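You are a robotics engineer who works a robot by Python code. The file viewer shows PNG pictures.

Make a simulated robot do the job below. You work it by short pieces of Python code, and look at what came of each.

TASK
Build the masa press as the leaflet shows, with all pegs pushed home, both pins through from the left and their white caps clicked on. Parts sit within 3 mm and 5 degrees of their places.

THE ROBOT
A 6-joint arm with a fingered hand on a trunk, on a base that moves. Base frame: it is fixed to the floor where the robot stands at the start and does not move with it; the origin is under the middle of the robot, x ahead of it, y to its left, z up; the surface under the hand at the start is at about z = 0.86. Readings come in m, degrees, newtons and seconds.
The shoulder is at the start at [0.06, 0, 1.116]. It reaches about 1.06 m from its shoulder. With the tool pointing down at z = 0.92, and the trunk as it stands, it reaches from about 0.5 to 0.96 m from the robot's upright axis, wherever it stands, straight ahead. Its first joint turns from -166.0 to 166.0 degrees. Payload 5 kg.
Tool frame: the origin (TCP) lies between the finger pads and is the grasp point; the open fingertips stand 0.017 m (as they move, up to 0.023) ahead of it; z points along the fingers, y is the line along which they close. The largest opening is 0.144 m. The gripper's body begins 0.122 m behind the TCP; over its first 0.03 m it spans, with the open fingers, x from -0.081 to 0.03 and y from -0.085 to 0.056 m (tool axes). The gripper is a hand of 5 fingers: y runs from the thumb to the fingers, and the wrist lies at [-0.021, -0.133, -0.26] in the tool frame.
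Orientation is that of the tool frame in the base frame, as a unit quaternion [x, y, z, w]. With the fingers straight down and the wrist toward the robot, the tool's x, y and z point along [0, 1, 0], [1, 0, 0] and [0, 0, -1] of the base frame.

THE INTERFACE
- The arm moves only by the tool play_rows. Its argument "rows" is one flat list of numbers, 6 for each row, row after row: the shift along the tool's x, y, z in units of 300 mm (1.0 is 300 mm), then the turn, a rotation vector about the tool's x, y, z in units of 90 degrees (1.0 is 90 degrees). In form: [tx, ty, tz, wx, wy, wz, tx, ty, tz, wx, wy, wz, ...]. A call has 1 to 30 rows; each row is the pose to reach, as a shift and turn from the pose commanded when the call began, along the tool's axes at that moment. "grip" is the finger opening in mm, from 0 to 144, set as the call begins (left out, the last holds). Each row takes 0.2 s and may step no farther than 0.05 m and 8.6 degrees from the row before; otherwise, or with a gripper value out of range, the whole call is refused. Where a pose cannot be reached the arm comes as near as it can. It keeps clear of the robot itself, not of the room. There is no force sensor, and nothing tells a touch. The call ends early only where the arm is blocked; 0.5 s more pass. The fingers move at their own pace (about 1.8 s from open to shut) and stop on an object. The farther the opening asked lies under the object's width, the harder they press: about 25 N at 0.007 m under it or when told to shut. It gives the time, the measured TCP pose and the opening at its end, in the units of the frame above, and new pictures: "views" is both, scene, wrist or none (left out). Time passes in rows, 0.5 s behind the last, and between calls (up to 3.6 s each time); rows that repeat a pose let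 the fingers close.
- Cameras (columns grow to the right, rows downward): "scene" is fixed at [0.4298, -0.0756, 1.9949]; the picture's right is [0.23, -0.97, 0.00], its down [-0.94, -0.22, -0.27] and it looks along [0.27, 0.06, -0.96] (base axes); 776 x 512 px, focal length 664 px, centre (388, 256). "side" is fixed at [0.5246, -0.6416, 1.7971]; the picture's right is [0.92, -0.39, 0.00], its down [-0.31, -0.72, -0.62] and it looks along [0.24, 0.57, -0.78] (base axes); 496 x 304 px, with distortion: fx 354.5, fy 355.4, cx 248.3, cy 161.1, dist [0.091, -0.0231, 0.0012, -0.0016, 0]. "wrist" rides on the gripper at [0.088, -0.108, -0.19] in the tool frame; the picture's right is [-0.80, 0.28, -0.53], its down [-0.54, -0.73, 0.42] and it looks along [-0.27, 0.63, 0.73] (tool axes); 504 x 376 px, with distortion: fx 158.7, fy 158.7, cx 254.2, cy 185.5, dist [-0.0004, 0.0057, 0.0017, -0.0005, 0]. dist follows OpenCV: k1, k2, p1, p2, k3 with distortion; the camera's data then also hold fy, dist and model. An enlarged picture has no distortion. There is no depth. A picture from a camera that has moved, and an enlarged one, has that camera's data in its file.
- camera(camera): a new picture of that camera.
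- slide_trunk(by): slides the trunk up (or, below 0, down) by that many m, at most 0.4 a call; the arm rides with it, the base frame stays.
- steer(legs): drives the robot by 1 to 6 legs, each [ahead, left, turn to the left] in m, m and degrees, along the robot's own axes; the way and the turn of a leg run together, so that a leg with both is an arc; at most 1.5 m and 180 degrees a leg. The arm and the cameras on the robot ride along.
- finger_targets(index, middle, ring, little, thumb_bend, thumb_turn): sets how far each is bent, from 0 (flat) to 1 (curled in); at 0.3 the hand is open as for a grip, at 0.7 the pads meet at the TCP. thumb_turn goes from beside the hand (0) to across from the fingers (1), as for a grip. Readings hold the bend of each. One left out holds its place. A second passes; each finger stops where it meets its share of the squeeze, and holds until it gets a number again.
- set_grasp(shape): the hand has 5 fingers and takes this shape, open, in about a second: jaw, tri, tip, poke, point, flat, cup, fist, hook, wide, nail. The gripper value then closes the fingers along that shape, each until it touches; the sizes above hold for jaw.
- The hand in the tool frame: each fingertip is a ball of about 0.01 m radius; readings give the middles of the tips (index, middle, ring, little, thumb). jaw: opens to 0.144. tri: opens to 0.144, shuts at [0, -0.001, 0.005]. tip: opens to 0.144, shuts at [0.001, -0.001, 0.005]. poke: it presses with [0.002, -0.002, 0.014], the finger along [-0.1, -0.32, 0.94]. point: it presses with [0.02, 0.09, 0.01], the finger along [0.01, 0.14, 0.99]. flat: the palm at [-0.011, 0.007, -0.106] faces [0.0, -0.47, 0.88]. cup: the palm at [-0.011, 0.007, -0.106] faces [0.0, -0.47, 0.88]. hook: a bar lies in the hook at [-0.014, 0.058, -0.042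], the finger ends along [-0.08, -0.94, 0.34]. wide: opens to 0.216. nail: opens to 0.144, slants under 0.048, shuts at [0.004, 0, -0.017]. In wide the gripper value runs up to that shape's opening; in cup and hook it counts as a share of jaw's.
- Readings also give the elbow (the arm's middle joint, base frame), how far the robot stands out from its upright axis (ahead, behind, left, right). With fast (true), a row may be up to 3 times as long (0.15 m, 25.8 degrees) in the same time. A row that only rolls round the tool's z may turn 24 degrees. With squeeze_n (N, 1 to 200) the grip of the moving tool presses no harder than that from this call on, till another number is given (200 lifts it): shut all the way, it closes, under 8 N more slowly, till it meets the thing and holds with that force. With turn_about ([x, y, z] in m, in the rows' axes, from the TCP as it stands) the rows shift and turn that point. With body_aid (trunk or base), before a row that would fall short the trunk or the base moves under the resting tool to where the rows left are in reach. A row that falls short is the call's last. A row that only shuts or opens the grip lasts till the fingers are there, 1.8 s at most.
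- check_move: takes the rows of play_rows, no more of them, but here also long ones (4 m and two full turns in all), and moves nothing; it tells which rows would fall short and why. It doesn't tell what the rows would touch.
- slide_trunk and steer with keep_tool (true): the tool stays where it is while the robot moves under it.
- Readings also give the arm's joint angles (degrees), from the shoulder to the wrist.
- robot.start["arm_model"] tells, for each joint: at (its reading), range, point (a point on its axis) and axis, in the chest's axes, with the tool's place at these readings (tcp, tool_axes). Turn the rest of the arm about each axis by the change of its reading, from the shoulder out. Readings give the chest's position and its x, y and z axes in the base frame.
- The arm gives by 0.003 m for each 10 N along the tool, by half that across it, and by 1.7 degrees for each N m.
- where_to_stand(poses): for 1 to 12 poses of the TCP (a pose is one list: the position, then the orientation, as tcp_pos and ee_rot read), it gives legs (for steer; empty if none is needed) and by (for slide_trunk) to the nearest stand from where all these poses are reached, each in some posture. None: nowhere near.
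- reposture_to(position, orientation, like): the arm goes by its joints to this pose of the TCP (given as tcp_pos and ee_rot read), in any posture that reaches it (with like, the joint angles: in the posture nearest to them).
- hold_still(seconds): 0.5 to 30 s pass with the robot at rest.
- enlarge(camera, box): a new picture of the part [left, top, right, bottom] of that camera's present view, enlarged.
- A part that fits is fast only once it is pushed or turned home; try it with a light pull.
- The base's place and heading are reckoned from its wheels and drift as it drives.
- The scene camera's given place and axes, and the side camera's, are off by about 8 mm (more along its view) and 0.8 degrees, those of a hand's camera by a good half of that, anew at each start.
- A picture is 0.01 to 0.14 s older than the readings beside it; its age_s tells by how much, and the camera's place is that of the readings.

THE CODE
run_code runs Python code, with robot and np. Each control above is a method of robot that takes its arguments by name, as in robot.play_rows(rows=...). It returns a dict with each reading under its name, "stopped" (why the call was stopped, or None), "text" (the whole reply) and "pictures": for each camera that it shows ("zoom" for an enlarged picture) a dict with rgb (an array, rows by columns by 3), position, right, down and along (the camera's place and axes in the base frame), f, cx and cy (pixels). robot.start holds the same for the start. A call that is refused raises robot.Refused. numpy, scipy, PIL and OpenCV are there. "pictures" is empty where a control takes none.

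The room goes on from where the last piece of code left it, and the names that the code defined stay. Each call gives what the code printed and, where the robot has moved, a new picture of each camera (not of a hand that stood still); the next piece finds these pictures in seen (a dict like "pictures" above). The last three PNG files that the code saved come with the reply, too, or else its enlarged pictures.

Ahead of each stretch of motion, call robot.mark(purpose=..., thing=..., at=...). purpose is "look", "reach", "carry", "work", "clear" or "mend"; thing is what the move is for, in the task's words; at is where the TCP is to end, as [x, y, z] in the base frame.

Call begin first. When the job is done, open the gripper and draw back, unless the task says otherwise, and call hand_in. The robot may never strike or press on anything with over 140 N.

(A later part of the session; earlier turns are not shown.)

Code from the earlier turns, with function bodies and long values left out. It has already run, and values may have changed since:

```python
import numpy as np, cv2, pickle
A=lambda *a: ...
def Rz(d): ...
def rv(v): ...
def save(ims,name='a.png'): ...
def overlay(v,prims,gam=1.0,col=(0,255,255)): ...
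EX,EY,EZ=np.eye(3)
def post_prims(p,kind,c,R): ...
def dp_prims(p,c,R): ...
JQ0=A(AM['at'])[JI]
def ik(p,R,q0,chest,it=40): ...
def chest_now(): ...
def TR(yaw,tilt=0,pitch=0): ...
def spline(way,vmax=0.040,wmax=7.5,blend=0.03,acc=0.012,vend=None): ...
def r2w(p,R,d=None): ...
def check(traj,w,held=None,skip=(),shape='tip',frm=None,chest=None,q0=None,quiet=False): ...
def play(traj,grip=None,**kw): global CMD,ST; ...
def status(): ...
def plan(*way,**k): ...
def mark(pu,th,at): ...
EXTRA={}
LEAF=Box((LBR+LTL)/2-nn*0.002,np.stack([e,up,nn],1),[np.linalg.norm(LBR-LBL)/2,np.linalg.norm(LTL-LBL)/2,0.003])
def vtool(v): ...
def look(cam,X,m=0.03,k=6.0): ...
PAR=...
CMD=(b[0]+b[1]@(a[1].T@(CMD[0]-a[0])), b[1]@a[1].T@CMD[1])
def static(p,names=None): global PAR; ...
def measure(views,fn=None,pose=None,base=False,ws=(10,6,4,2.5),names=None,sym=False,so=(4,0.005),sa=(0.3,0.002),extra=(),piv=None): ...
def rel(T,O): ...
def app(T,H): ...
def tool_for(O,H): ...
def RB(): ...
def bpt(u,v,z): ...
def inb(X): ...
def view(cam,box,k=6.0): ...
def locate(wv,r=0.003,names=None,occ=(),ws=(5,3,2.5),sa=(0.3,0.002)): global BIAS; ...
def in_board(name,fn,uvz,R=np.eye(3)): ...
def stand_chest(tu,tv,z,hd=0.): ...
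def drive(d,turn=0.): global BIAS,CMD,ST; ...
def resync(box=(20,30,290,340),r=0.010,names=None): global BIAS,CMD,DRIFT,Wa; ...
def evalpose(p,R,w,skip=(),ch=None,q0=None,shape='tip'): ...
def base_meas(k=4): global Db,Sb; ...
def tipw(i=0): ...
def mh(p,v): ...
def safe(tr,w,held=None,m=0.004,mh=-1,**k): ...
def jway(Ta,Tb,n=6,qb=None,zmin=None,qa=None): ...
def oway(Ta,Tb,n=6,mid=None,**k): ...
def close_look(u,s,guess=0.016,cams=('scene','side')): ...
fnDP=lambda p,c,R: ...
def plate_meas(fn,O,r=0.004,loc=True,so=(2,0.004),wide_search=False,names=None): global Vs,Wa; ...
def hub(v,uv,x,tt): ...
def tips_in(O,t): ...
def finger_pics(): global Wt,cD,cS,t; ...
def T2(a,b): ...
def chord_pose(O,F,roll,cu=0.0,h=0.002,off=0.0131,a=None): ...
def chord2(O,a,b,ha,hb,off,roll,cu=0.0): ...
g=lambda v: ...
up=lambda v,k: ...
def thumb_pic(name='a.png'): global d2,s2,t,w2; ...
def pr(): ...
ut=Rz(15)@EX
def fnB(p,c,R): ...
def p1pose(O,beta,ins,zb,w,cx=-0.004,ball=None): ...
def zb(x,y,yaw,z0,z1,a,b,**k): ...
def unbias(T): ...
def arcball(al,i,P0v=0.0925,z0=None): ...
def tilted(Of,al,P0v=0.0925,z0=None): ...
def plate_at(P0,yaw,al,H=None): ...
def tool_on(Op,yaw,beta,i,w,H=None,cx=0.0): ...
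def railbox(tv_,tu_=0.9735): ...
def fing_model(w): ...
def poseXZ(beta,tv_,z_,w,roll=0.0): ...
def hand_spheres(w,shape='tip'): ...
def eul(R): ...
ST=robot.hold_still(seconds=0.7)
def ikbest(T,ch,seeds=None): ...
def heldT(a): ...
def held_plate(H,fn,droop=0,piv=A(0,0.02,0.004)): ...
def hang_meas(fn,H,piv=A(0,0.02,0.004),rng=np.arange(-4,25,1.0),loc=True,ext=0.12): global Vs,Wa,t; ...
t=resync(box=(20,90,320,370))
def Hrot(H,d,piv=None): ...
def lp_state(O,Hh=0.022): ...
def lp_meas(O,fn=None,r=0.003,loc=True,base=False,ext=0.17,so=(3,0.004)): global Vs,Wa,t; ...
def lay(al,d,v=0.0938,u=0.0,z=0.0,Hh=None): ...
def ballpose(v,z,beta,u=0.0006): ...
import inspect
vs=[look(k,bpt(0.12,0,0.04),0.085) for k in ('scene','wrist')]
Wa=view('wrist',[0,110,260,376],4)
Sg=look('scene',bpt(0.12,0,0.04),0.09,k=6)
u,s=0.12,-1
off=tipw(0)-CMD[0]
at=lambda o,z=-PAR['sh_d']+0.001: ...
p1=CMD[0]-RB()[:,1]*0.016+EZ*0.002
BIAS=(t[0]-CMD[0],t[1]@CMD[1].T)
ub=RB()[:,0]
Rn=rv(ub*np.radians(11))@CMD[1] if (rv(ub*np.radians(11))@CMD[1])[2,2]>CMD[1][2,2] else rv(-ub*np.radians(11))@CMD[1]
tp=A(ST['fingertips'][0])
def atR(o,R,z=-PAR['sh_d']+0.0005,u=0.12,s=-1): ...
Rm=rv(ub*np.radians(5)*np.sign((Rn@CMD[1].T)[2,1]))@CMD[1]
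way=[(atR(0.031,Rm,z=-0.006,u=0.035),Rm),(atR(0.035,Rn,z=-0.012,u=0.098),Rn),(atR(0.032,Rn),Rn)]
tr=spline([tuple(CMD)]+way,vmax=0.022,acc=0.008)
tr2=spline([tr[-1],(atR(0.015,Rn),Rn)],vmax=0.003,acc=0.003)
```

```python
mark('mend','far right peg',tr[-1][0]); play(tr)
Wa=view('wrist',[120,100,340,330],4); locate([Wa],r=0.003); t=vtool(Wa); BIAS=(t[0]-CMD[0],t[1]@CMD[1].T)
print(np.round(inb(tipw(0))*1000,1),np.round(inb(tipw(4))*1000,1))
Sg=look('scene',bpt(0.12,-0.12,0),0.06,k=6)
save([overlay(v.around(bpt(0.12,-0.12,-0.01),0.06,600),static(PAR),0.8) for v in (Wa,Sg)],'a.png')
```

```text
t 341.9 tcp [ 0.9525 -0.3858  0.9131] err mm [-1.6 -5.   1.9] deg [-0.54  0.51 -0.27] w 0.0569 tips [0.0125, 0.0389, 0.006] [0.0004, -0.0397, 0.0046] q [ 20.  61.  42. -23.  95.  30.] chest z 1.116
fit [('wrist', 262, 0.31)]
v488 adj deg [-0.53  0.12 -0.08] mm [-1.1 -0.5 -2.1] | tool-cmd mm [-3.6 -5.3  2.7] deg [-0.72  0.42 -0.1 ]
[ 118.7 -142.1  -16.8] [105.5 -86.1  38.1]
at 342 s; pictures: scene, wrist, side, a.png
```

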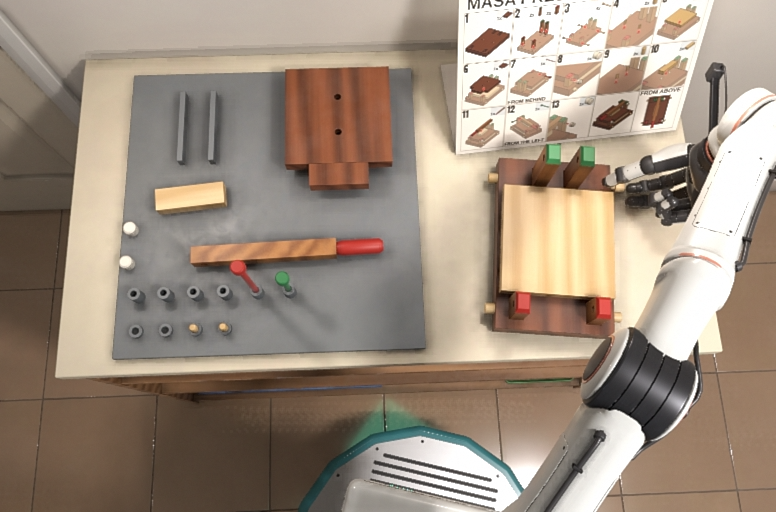

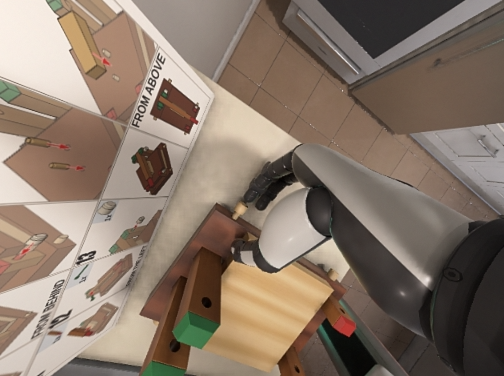

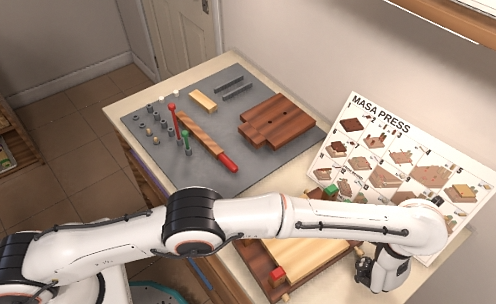

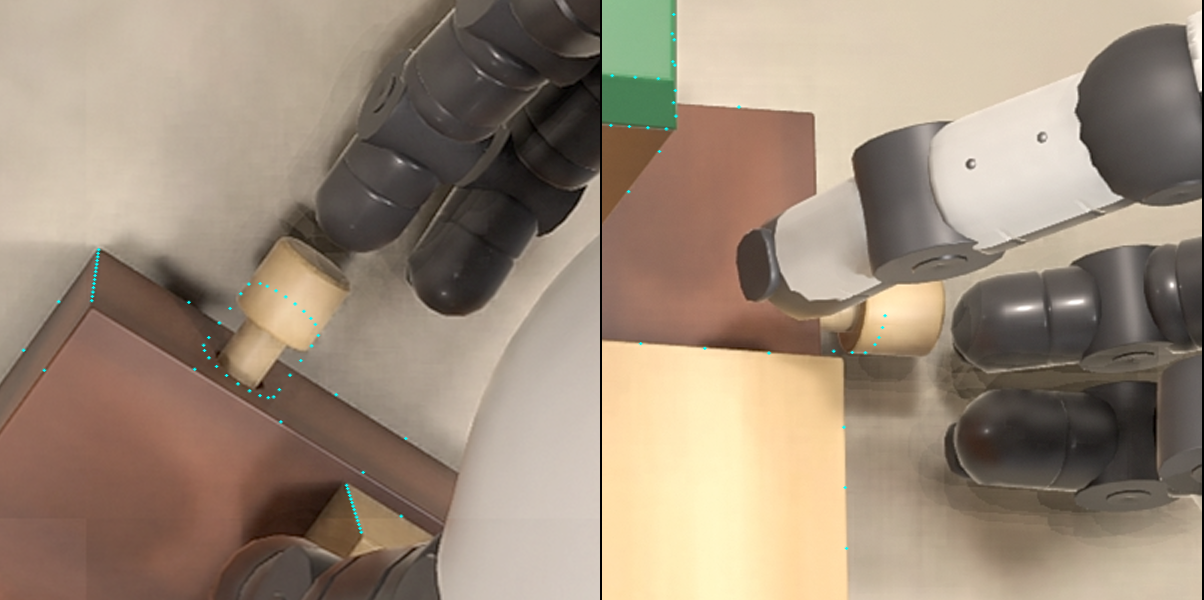

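```python
tr=spline([tuple(CMD),(atR(0.029,Rn,z=-0.0153),Rn),(atR(0.0215,Rn,z=-0.0153),Rn)],vmax=0.003,acc=0.003)
mark('work','far right peg',tr[-1][0]); play(tr)
base_meas(); print(close_look(0.12,-1,guess=0.021,cams=('scene','wrist')))
```

```text
t 343.2 tcp [ 0.9514 -0.3743  0.9176] err mm [-2.3 -4.6  4.9] deg [-0.67  0.35 -0.21] w 0.0569 tips [0.0125, 0.0389, 0.006] [0.0004, -0.0397, 0.0046] q [ 19.  60.  45. -22.  94.  32.] chest z 1.116
base moved mm,mm,deg [ 0.01 -0.02  0.  ]
fit [('scene', 161, 0.66), ('wrist', 87, 0.25)]
v493 adj deg [-0.22 -0.13 -0.18] mm [0.5 0.7 0.7] | tool-cmd mm [-3.1 -4.5  3.4] deg [-0.94  0.29 -0.28]
part d: deg [-0.04 -0.01  0.12] mm [-0.1  0.3 -0.4] sd [0.42 0.5  0.4 ] [0.11 0.08 0.2 ]
OUT 20.8 du -0.1 dz -0.4
0.02075660297081157
at 343 s; pictures: scene, wrist, side, a.png
```

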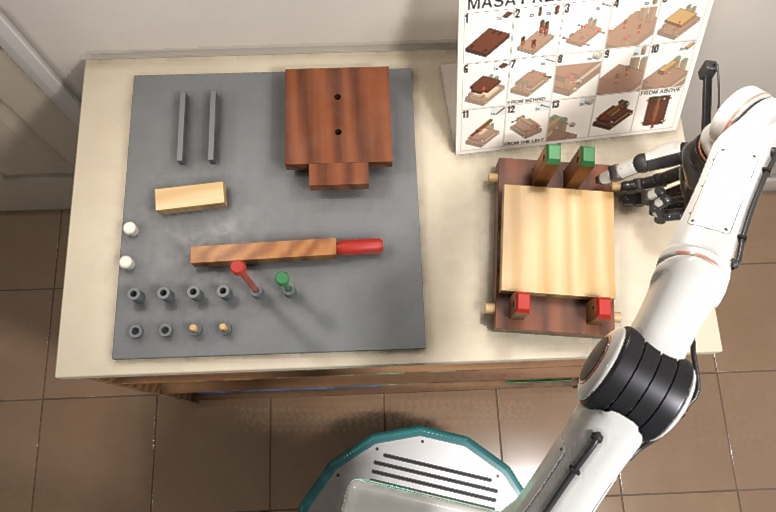

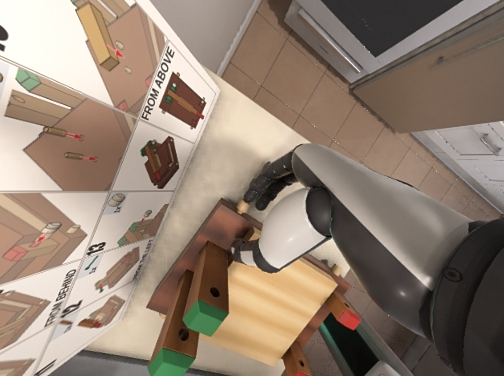

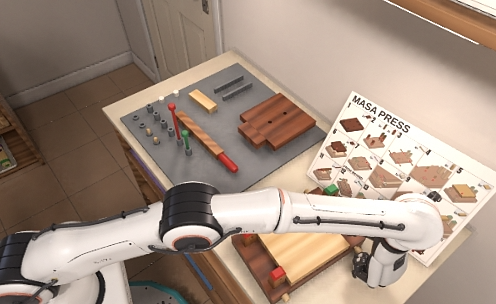

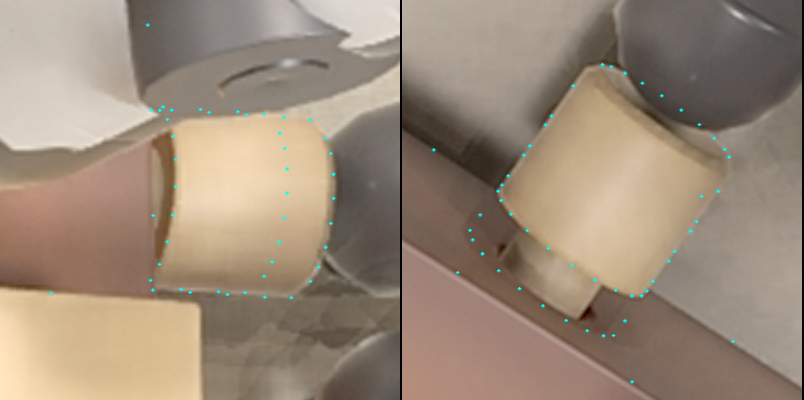

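```python
tr=spline([tuple(CMD),(atR(0.0150,Rn,z=-0.0158),Rn)],vmax=0.0025,acc=0.003)
mark('work','far right peg',tr[-1][0]); play(tr)
base_meas(); print(close_look(0.12,-1,guess=0.016,cams=('scene','wrist')))
```

```text
t 344.9 tcp [ 0.9508 -0.3676  0.9162] err mm [-1.9 -4.3  4. ] deg [-0.77  0.28 -0.36] w 0.0577 tips [0.0124, 0.0401, 0.006] [0.0004, -0.0397, 0.0046] q [ 19.  59.  46. -22.  93.  33.] chest z 1.1161
base moved mm,mm,deg [ 0.01 -0.02  0.01]
fit [('scene', 150, 0.59), ('wrist', 74, 0.25)]
v497 adj deg [-0.26  0.07 -0.08] mm [0.7 0.8 0.4] | tool-cmd mm [-2.8 -4.4  3.2] deg [-0.98  0.49 -0.18]
part d: deg [ 0.02  0.   -0.05] mm [ 0.1 -0.8 -0.1] sd [0.49 0.5  0.46] [0.11 0.14 0.24]
OUT 15.4 du -0.0 dz -0.1
0.01542917588215352
at 345 s; pictures: scene, wrist, side, a.png
```

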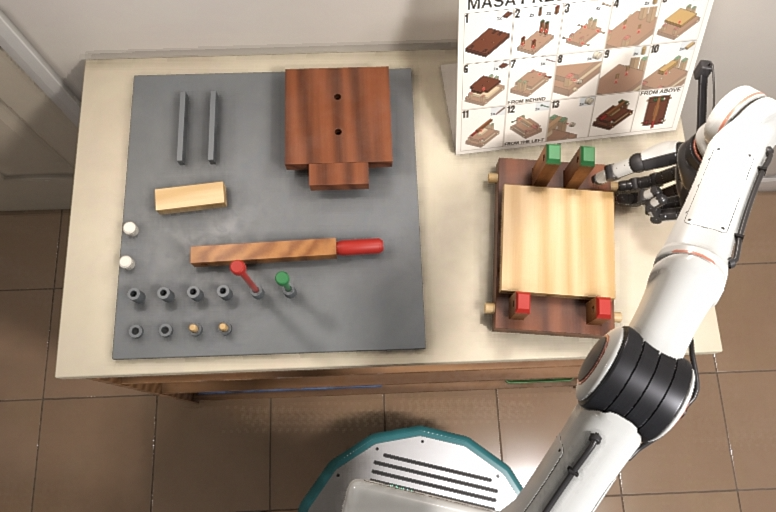

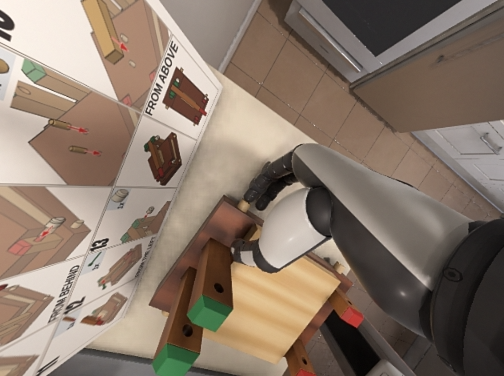

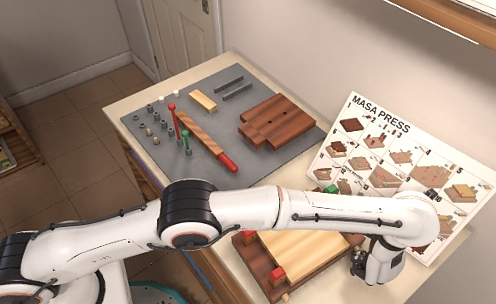

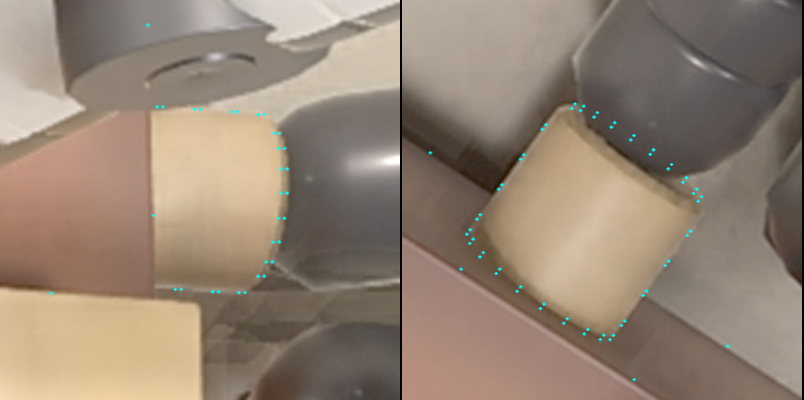

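```python
for u_,s_ in((0.12,1),(-0.12,1),(-0.12,-1)):
    try: close_look(u_,s_,cams=('scene',))
    except Exception as e: print(e)
vs=[look('scene',bpt(u_,s_*0.11,-0.015),0.02) for u_,s_ in((0.12,1),(-0.12,1),(-0.12,-1),(0.12,-1))]
save([v.around(bpt(u_,s_*0.11,-0.015),0.02,300).rgb for v,(u_,s_) in zip(vs,((0.12,1),(-0.12,1),(-0.12,-1),(0.12,-1)))],'a.png')
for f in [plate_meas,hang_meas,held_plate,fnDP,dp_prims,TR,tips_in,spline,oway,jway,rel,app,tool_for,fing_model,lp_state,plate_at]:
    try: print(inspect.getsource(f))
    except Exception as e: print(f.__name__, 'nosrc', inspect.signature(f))
```

```text
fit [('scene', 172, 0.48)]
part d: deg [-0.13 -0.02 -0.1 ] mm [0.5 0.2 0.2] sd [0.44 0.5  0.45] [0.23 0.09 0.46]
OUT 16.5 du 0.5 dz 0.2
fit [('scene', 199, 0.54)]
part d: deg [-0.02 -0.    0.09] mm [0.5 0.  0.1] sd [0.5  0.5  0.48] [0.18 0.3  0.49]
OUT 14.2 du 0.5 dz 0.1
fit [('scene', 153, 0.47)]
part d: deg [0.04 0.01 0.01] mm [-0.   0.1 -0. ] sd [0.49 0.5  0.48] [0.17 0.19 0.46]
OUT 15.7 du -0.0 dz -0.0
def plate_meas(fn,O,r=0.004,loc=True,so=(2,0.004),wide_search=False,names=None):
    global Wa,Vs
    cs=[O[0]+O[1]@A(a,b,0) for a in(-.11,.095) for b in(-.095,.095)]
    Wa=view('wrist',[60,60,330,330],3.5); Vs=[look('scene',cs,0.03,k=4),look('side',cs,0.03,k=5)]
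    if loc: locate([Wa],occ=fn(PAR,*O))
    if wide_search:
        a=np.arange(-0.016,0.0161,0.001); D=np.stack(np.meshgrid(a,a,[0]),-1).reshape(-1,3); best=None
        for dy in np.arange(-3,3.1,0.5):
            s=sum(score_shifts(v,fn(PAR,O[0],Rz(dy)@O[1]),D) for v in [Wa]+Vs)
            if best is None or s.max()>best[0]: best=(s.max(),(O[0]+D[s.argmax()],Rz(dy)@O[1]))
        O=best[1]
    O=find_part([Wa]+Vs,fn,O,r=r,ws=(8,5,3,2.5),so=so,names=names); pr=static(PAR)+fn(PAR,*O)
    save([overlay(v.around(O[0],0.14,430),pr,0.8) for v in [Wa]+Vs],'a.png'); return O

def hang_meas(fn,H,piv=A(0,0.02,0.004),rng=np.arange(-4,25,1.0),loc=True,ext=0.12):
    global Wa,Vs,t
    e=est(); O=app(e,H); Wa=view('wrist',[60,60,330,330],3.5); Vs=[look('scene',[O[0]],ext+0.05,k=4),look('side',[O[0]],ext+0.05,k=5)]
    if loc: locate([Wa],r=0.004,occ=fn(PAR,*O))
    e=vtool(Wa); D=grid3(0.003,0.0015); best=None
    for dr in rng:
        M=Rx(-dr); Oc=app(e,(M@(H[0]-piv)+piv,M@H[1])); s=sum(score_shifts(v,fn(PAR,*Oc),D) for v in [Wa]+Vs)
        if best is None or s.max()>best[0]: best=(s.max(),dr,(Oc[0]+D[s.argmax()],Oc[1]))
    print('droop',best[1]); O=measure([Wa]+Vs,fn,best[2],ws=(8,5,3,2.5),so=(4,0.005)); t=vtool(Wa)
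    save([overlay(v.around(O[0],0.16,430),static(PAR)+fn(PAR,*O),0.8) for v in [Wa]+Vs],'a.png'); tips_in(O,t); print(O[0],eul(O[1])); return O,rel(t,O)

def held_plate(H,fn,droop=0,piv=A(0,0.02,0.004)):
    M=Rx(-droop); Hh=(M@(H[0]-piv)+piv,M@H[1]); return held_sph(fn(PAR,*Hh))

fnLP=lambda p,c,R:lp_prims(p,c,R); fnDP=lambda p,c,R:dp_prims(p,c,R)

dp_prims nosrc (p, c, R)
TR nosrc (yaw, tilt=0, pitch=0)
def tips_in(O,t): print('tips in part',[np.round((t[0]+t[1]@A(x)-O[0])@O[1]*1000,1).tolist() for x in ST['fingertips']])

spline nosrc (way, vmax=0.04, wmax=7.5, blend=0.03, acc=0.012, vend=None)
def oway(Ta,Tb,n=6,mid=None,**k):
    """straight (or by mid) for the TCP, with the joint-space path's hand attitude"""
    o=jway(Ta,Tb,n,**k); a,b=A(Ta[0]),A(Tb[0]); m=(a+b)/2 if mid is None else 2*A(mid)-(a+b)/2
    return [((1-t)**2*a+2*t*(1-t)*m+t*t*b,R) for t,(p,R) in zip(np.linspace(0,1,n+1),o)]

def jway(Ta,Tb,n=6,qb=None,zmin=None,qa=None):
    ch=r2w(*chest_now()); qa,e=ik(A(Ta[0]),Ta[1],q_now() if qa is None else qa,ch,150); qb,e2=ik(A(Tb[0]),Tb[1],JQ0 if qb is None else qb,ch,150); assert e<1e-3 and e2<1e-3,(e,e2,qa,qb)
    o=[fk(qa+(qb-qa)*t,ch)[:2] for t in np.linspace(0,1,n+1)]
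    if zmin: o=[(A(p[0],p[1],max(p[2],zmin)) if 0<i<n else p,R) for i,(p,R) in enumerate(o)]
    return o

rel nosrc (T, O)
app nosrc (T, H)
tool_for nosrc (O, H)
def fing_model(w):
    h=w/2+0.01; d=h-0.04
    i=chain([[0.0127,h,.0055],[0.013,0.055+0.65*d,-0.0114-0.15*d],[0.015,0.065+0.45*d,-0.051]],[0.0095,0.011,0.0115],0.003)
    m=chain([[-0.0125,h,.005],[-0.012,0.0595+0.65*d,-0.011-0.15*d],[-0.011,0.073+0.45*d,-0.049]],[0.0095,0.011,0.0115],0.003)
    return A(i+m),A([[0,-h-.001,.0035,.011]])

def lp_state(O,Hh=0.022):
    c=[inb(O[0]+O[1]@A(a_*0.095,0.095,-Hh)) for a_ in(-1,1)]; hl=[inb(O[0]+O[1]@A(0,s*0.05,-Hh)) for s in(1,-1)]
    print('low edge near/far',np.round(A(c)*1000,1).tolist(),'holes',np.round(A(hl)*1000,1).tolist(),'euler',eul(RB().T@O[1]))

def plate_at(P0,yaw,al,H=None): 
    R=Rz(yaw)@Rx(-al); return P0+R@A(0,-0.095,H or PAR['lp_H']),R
at 345 s; pictures: a.png
```

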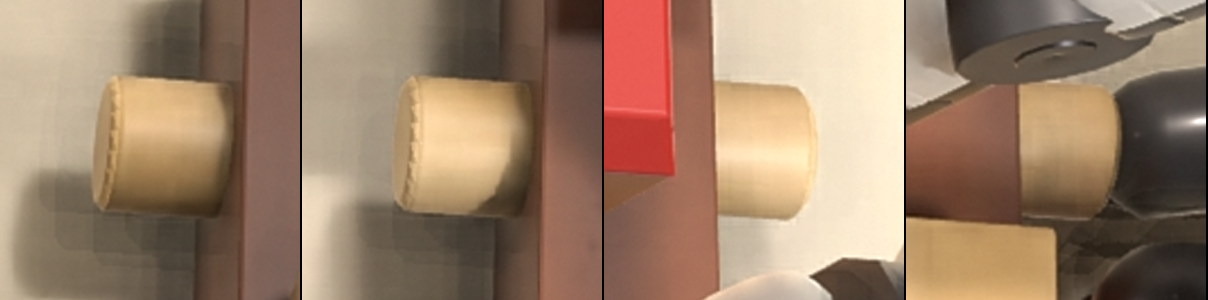

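```python
Od=(A(PAR['dp_x'],PAR['dp_y'],PAR['dp_z1']),Rz(PAR['dp_yaw']))
cs=[Od[0]+Od[1]@A(a,b,0) for a in(-.14,.095) for b in(-.095,.095)]
Vs=[look('scene',cs,0.02,k=4),look('side',cs,0.02,k=5)]
O=measure(Vs,fnDP,Od,ws=(4,3,2.5),so=(1,0.002)); print(O[0],eul(O[1]))
save([overlay(v.around(Od[0],0.16,550),fnDP(PAR,*O),0.8) for v in Vs],'a.png')
print(LEAF.__dict__ if hasattr(LEAF,'__dict__') else LEAF)
print([ (type(p).__name__,np.round(p.c,4),np.round(getattr(p,'h',0),4)) for p in fnDP(PAR,np.zeros(3),np.eye(3))])
print([ (type(p).__name__,{k:np.round(v,4) for k,v in p.__dict__.items() if np.size(v)<4}) for p in EXTRA['postRL'](PAR)])
print(np.round(TR(-75),3)); print(np.round(TR(-75,10),3)); print(np.round(TR(-75,0,10),3))
print(np.round(hand_spheres(0.104,'tip')*1000).astype(int).tolist())
```

```text
fit [('scene', 362, 0.26), ('side', 451, 0.16)]
part d: deg [-0.02  0.01 -0.05] mm [-0.  -0.1 -0. ] sd [0.09 0.07 0.04] [0.08 0.07 0.15]
[0.9727 0.1375 0.9176] [15.03  0.01 -0.02]
{'c': array([ 1.116 , -0.2588,  0.991 ]), 'R': array([[ 0.3419,  0.4756, -0.8105],
       [-0.9397,  0.173 , -0.2949],
       [ 0.    ,  0.8625,  0.5061]]), 'h': array([0.2121, 0.1508, 0.003 ]), 'n': 9, 'skip': (), 'edges': True}
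Traceback (most recent call last):
  File "code182", line 7, in <module>
    print([ (type(p).__name__,np.round(p.c,4),np.round(getattr(p,'h',0),4)) for p in fnDP(PAR,np.zeros(3),np.eye(3))])
                                       ^^^
AttributeError: 'Loop' object has no attribute 'c'
at 345 s; pictures: a.png
```

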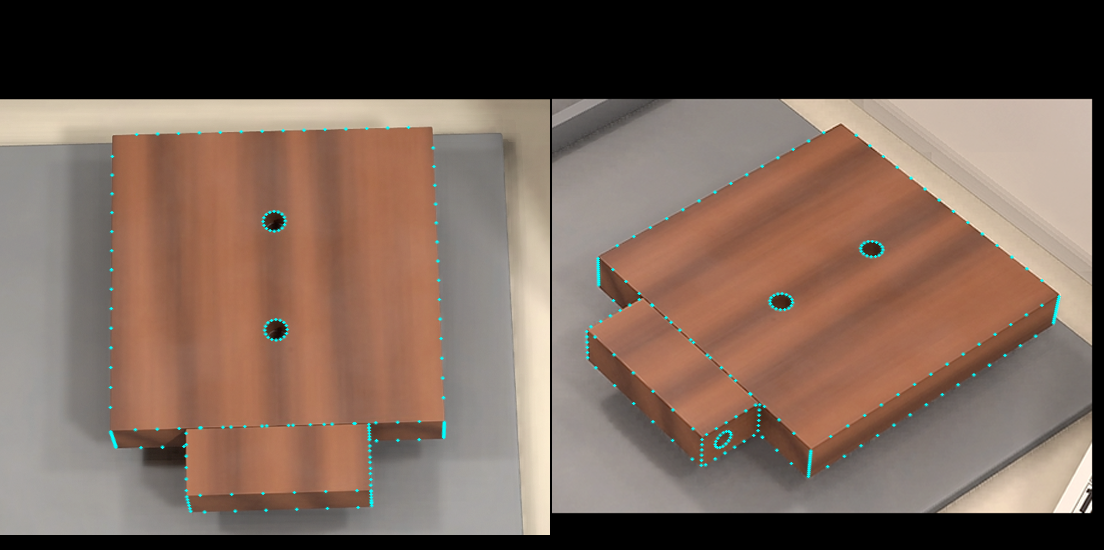

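```python
def show(prs):
    for p in prs: print(type(p).__name__,{k:np.round(v,4).tolist() for k,v in p.__dict__.items() if not isinstance(v,(tuple,bool,str)) and np.size(v)<4})
show(fnDP(PAR,np.zeros(3),np.eye(3)))
fn,uvz,R=EXTRA['postRL'].__defaults__; show(fn(PAR,uvz,R))
print(np.round(TR(-75),3)); print(np.round(TR(-75,10),3)); print(np.round(TR(-75,0,10),3))
S=np.round(hand_spheres(0.104,'tip')*1000).astype(int); print(len(S)); print(S[S[:,2]>-100].tolist())
print(S[S[:,2]<=-100][::4].tolist())
print(JQ0)
```

```text
Box {'c': [0.0, 0.0, -0.0127], 'h': [0.095, 0.095, 0.0127], 'n': 14}
Loop {'nrm': [0.0, 0.0, 1.0]}
Loop {'nrm': [0.0, 0.0, 1.0]}
Box {'c': [-0.1156, 0.0, -0.0127], 'h': [0.0206, 0.052, 0.0127], 'n': 6}
Loop {'nrm': [0.0, -1.0, 0.0]}
Loop {'nrm': [0.0, 1.0, 0.0]}
Box {'c': [-0.12, 0.065, 0.01], 'h': [0.0177, 0.0119, 0.04], 'n': 7}
Loop {'nrm': [0.0, 0.0, 1.0]}
Box {'c': [-0.12, 0.065, 0.0541], 'h': [0.0128, 0.0099, 0.0041], 'n': 9}
Loop {'nrm': [0.0, 1.0, 0.0]}
Loop {'nrm': [0.0, -1.0, 0.0]}
Loop {'nrm': [0.0, 1.0, 0.0]}
Loop {'nrm': [0.0, -1.0, 0.0]}
[[ 0.966  0.259  0.   ]
 [ 0.259 -0.966  0.   ]
 [ 0.     0.    -1.   ]]
[[ 0.951  0.259 -0.168]
 [ 0.255 -0.966 -0.045]
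 [-0.174  0.    -0.985]]
[[ 0.966  0.255 -0.045]
 [ 0.259 -0.951  0.168]
 [ 0.    -0.174 -0.985]]
119
[[0, -62, 4, 10], [0, -63, -4, 10], [0, -64, -12, 11], [0, -65, -20, 11], [0, -65, -20, 11], [0, -66, -28, 12], [1, -67, -37, 12], [2, -68, -45, 12], [2, -69, -53, 13], [2, -69, -53, 13], [2, -68, -62, 14], [3, -67, -70, 16], [3, -65, -79, 17], [3, -64, -88, 18], [4, -63, -96, 20], [1, 62, 5, 10], [3, 63, -6, 10], [4, 64, -16, 10], [4, 64, -16, 10], [6, 66, -26, 11], [8, 68, -36, 11], [9, 70, -46, 11], [9, 70, -46, 11], [11, 65, -54, 12], [12, 60, -61, 12], [14, 55, -68, 12], [15, 50, -75, 13], [17, 45, -83, 14], [18, 40, -90, 14], [-8, 46, -88, 14], [-9, 44, -80, 14], [-10, 42, -72, 13], [-10, 40, -64, 13], [-11, 38, -56, 13], [-12, 36, -48, 12], [-13, 34, -40, 12], [-13, 34, -40, 12], [-13, 24, -39, 12], [-14, 15, -39, 11], [-14, 5, -38, 11], [-14, 5, -38, 11], [-14, 2, -46, 11], [-14, -2, -53, 10], [-14, -5, -61, 10], [-34, 43, -90, 14], [-35, 40, -81, 14], [-36, 36, -72, 13], [-38, 33, -64, 13], [-39, 29, -55, 12], [-40, 26, -46, 12], [-40, 26, -46, 12], [-40, 16, -48, 12], [-39, 7, -49, 11], [-39, -3, -51, 11], [-39, -3, -51, 11], [-38, -6, -59, 11], [-38, -8, -67, 10], [-37, -11, -76, 10], [-62, 36, -96, 14], [-62, 32, -88, 14], [-63, 29, -80, 13], [-63, 25, -72, 13], [-64, 22, -64, 12], [-64, 18, -56, 12], [-64, 18, -56, 12], [-62, 10, -57, 12], [-60, 2, -58, 11], [-58, -6, -59, 11], [-58, -6, -59, 11], [-56, -8, -67, 11], [-54, -11, -74, 10], [-53, -13, -82, 10]]
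[[4, -62, -105, 21], [8, -11, -122, 22], [-12, 28, -100, 21], [-14, -24, -130, 23], [-36, 15, -108, 22], [-33, -37, -137, 24], [-57, 2, -115, 22], [-51, -50, -145, 24], [-21, -90, -200, 46], [92, -115, -198, 22], [73, -124, -218, 12], [24, -118, -229, 12]]
[-12.02 -16.42 121.19 -23.32  45.81   6.56]
at 345 s; pictures: none, as the robot has not moved
```

```python
PAR['dp_H']=0.0258
Od=O; PAR['dp_x'],PAR['dp_y'],PAR['dp_yaw']=Od[0][0],Od[0][1],eul(Od[1])[0]
PIN=A(-0.108,0,-0.009); MID=A(0.0005,0,0.0045)
Rg=TR(PAR['dp_yaw']-90); pg=Od[0]+Od[1]@PIN-Rg@MID
ch=r2w(*chest_now())
for nm,p,R in [('grasp',pg,Rg),('top',pg+ut*0.065+EZ*0.22,Rg),('carry',pg+ut*0.04+EZ*0.245,Rg),('over',bpt(0.055,0,0.25),TR(PAR['b_yaw']-90)),('end',bpt(-0.108,0,0.07),TR(PAR['b_yaw']-90))]:
    q,e=ik(p,R,A(20,30,80,-20,60,30.),ch,200); print(nm,np.round(p,3),np.round(q),round(e,5))
vb=RB()[:,1]
pre=pg+EZ*0.055
p1=CMD[0]-vb*0.012+EZ*0.004; p2=CMD[0]-vb*0.02-ub*0.02+EZ*0.09
w=oway((p2,CMD[1]),(pre+EZ*0.03,Rg),n=6,mid=A(0.865,-0.17,1.10),qb=A(20,30,80,-20,60,30.))
tr=spline([tuple(CMD),(p1,CMD[1])]+w[:-1]+[(pre+EZ*0.03,Rg),(pre,Rg)],vmax=0.045,blend=0.02)
r=check(tr,0.058,shape='tri')
```

```text
grasp [0.868 0.109 0.913] [-39.  59.  50. -68. 108.  86.] 0.0
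top [0.931 0.126 1.133] [-37.  51.  35. -74. 123.  68.] 0.06173
carry [0.907 0.12  1.158] [-38.  67.   2. -97. 154.  38.] 0.0669
over [ 0.882 -0.278  1.15 ] [ -7.  24.  73. -68. 100.  62.] 0.0
end [ 0.721 -0.304  0.97 ] [ -6.   8. 121. -64.  68.  96.] 0.0
rows 19 | hand [('pegRf', -3, 0), ('table', 10, 0), ('lpB', 13, 0), ('base', 13, 0)] | held [] | ik bad [] | q end [-39.  56.  47. -71. 114.  79.] max dq [6. 5. 4. 5. 4. 5.] min|q5| 93.0
at 345 s; pictures: none, as the robot has not moved
```

```python
print(ST['trunk travel left (down, up)'],ST['chest position'])
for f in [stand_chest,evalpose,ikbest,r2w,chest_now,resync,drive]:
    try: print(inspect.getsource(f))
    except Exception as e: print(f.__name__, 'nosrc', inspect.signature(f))
for dz in (0,0.1,0.15,0.2):
  for tl in (0,-10,-20):
    c2=(ch[0]+EZ*dz,ch[1]); Rg=TR(PAR['dp_yaw']-90,tl); Rb=TR(PAR['b_yaw']-90,tl); o=[]
    for nm,p,R in [('grasp',pg,Rg),('top',pg+ut*0.05+EZ*0.22,Rg),('carry',pg+ut*0.03+EZ*0.245,Rg),('over',bpt(0.055,0,0.25),Rb),('end',bpt(-0.108,0,0.07),Rb)]:
        q,e=ik(p,R,A(20,30,80,-20,60,30.),c2,200); o.append('%s q3 %d q5 %d %s'%(nm,q[2],q[4],'' if e<1e-3 else 'X'))
    print(dz,tl,' | '.join(o))
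print([(j['range']) for j in robot.start['arm_model']['joints']] if 'joints' in robot.start['arm_model'] else robot.start['arm_model'])
```

```text
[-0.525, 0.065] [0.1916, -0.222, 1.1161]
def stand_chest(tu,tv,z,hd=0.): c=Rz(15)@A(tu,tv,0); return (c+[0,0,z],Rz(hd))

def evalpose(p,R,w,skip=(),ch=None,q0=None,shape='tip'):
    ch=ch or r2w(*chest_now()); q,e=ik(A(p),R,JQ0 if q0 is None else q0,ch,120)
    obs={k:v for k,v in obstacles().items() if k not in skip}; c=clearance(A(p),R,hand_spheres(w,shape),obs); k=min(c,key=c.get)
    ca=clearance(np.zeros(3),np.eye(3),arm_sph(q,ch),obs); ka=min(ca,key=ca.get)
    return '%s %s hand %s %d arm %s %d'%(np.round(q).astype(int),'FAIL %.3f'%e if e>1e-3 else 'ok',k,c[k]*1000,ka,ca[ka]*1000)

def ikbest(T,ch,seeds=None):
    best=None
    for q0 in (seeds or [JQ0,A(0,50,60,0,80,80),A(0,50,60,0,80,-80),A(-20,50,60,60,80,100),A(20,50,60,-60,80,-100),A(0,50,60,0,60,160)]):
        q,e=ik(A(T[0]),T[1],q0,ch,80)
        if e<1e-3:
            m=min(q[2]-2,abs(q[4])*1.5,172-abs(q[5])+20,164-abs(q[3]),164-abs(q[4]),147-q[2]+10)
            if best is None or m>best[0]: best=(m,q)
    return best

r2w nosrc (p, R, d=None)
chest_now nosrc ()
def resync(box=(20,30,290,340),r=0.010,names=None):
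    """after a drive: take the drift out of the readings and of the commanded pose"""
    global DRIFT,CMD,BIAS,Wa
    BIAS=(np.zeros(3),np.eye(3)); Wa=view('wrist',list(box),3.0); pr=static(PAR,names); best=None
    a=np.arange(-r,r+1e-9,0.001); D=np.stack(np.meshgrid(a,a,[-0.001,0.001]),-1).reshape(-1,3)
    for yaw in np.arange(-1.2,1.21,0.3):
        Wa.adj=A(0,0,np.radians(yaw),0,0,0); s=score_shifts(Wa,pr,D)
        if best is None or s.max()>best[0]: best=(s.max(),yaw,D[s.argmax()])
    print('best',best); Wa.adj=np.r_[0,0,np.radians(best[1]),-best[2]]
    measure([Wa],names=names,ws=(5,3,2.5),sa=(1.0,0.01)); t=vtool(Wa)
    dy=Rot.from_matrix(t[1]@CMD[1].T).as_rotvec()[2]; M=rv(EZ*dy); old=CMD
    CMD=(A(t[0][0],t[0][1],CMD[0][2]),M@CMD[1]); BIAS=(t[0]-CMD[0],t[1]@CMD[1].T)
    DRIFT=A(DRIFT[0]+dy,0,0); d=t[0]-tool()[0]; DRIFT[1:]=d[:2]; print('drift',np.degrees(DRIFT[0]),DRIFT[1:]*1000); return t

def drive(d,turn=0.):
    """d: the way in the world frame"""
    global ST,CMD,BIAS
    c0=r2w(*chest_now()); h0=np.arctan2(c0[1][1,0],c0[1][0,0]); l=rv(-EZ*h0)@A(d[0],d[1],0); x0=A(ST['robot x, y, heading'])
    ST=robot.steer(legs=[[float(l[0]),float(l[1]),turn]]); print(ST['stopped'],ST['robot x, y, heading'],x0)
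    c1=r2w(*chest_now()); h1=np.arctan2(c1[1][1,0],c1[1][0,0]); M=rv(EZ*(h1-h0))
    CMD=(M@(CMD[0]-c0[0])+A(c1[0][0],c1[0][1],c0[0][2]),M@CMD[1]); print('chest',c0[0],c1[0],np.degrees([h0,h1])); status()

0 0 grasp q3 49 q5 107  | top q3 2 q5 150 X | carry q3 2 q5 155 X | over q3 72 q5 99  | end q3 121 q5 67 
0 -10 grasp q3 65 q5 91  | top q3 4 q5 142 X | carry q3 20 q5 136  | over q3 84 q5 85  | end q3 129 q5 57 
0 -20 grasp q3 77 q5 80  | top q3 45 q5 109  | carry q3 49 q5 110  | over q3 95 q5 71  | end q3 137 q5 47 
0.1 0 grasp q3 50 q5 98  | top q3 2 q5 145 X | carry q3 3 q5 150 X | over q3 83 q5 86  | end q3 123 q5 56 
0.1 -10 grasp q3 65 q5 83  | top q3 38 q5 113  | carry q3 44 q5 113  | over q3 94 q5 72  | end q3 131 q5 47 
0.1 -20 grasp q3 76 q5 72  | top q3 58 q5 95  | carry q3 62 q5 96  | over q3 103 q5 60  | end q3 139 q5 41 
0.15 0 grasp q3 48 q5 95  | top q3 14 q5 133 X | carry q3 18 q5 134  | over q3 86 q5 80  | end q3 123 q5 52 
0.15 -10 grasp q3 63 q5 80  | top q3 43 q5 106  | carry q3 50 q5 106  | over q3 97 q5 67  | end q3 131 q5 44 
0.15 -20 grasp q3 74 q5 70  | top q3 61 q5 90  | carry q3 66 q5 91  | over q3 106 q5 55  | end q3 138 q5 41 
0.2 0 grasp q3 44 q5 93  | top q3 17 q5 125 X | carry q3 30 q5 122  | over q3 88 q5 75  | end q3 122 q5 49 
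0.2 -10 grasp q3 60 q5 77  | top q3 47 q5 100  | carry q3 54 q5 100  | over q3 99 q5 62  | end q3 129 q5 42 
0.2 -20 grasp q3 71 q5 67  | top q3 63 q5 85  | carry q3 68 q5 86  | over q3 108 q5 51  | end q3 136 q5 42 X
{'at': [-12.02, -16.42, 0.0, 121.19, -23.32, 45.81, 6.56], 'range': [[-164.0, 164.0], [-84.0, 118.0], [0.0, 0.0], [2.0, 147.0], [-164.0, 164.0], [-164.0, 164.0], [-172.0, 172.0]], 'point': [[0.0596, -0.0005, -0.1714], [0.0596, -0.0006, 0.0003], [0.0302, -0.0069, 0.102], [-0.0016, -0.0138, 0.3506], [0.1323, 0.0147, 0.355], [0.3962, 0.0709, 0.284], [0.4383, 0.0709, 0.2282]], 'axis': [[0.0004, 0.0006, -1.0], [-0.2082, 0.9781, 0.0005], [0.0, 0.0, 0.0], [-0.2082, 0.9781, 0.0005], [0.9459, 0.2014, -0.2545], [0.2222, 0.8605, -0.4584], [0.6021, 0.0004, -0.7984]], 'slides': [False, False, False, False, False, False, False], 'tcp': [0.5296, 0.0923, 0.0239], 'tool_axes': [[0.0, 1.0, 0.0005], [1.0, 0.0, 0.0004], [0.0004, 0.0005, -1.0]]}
at 345 s; pictures: none, as the robot has not moved
```

```python
PIN=A(-0.109,0,-0.010)
Rg=TR(PAR['dp_yaw']-90,-20); pg=Od[0]+Od[1]@PIN-Rg@MID
pre=pg+EZ*0.05-ut*0.008
p1=CMD[0]-vb*0.012+EZ*0.004; p2=CMD[0]-vb*0.02-ub*0.025+EZ*0.09
w=oway((p2,CMD[1]),(pre+EZ*0.03,Rg),n=6,mid=A(0.86,-0.17,1.09),qb=A(20,30,80,-20,60,30.))
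tr=spline([tuple(CMD),(p1,CMD[1])]+w[:-1]+[(pre+EZ*0.03,Rg),(pre,Rg)],vmax=0.045,blend=0.02)
r=safe(tr,0.058,shape='tri')
mark('reach','dark plate',pre); play(tr)
ST=robot.set_grasp(shape='tip'); status()
BIAS=(np.zeros(3),np.eye(3))
O=plate_meas(fnDP,Od,r=0.003,so=(0.3,0.001)); t=vtool(Wa); BIAS=(t[0]-CMD[0],t[1]@CMD[1].T); tips_in(O,t); print(O[0],eul(O[1]))
```

```text
rows 19 | hand [('pegRf', -3, 0), ('table', 10, 0), ('lpB', 13, 0), ('base', 13, 0)] | held [] | ik bad [] | q end [-42.  40.  79. -69.  84. 119.] max dq [6. 6. 6. 5. 3. 8.] min|q5| 84.0
t 349.9 tcp [0.8572 0.1037 0.9615] err mm [-0.5 -3.  -0.2] deg [-0.5   0.53 -0.09] w 0.0574 tips [0.0126, 0.0397, 0.0058] [0.0004, -0.0397, 0.0046] q [-42.  40.  79. -69.  84. 118.] chest z 1.1158
t 350.8 tcp [0.8571 0.1037 0.9616] err mm [-0.6 -3.  -0.1] deg [-0.61  0.52 -0.11] w 0.1357 tips [-0.0003, 0.0783, 0.005] [0.0006, -0.0824, 0.003] q [-42.  40.  79. -69.  84. 118.] chest z 1.1158
fit [('wrist', 483, 0.33)]
v507 adj deg [-0.76  0.67 -0.09] mm [-0.2 -1.8  0.1] | tool-cmd mm [-0.2 -1.8  0.1] deg [-0.76  0.67 -0.09]
fit [('wrist', 672, 0.34), ('scene', 185, 0.25), ('side', 345, 0.24)]
v507 adj deg [-0.77  0.68 -0.09] mm [-0.1 -1.8  0.1] | tool-cmd mm [-0.1 -1.8  0.1] deg [-0.77  0.68 -0.09]
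part d: deg [0.12 0.09 0.03] mm [-0.1 -0.  -0.3] sd [0.08 0.07 0.03] [0.07 0.05 0.11]
tips in part [[-118.4, -79.9, 39.9], [-152.7, 4.3, 98.7], [-178.3, 9.0, 106.0], [-196.2, 11.8, 110.9], [-117.8, 80.8, 40.1]]
[0.9726 0.1375 0.9179] [15.06  0.07  0.12]
at 351 s; pictures: scene, wrist, side, a.png
```

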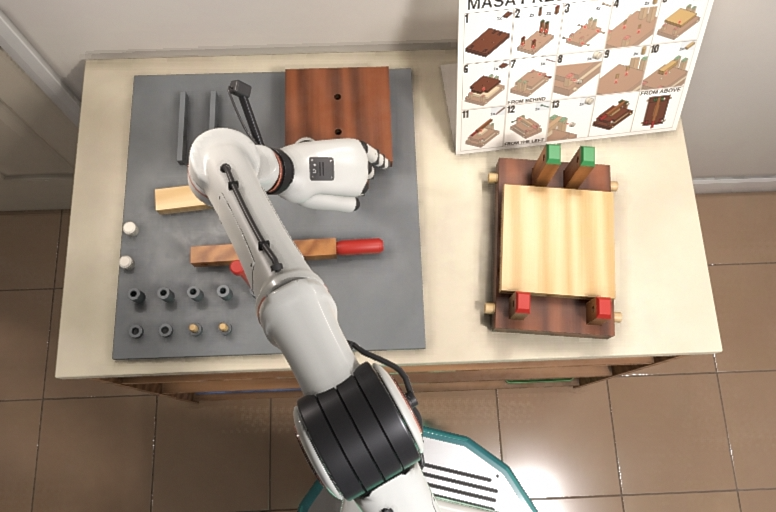

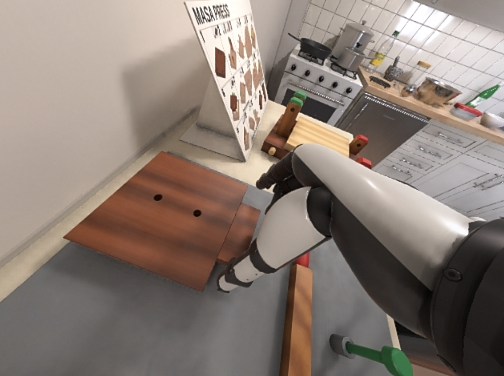

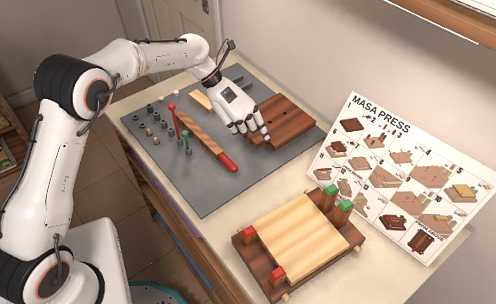

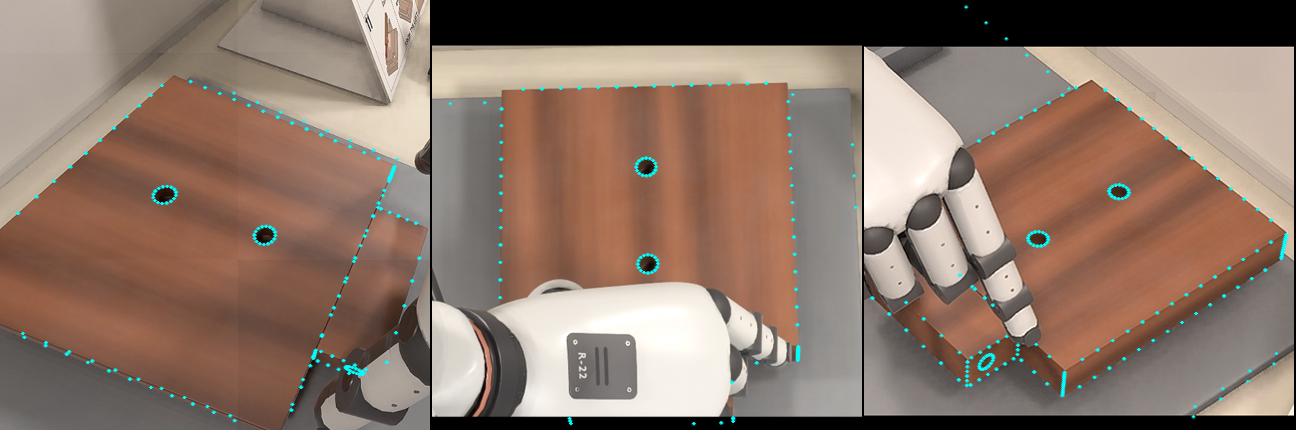

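```python
Tg=unbias((pg,Rg)); tr=spline([tuple(CMD),(Tg[0]+EZ*0.02-ut*0.002,Tg[1]),Tg],vmax=0.018,acc=0.008)
r=check(tr,0.118)
mark('reach','dark plate',Tg[0]); play(tr,grip=118,squeeze_n=200)
O=plate_meas(fnDP,Od,r=0.002,so=(0.3,0.001)); t=vtool(Wa); BIAS=(t[0]-CMD[0],t[1]@CMD[1].T); tips_in(O,t); print(O[0],eul(O[1]))
c=Od[0]+Od[1]@PIN
save([look('side',c,0.075).around(c,0.075,600).rgb,look('wrist',c,0.075).around(c,0.075,600).rgb],'b.png')
```

```text
rows 5 | hand [('dp', 3, 4), ('mat', 27, 4), ('table', 37, 4)] | held [] | ik bad [] | q end [-42.  44.  80. -68.  78. 125.] max dq [0. 1. 0. 0. 2. 2.] min|q5| 78.0
t 352.3 tcp [0.8644 0.1061 0.9111] err mm [-1.2 -4.4 -0.5] deg [-0.81  0.46 -0.24] w 0.1178 tips [-0.0002, 0.0703, 0.0045] [-0.0002, -0.072, 0.0038] q [-42.  44.  80. -68.  79. 124.] chest z 1.1157
fit [('wrist', 452, 0.41)]
v510 adj deg [-0.16 -0.06 -0.17] mm [-1.7 -1.  -0.7] | tool-cmd mm [-1.9 -2.8 -0.6] deg [-0.93  0.62 -0.26]
fit [('wrist', 617, 0.36), ('scene', 184, 0.34), ('side', 312, 0.22)]
v510 adj deg [-0.16 -0.09 -0.17] mm [-1.7 -1.1 -0.8] | tool-cmd mm [-1.9 -2.9 -0.7] deg [-0.94  0.59 -0.26]
part d: deg [0.08 0.07 0.21] mm [ 0.3 -0.1  0.1] sd [0.07 0.07 0.03] [0.07 0.05 0.1 ]
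tips in part [[-112.0, -70.4, -10.9], [-148.2, 5.3, 51.2], [-172.6, 10.3, 54.5], [-191.8, 11.6, 57.4], [-111.3, 71.9, -10.9]]
[0.9727 0.1374 0.9177] [15.24  0.06  0.08]
at 352 s; pictures: scene, wrist, side, a.png, b.png
```

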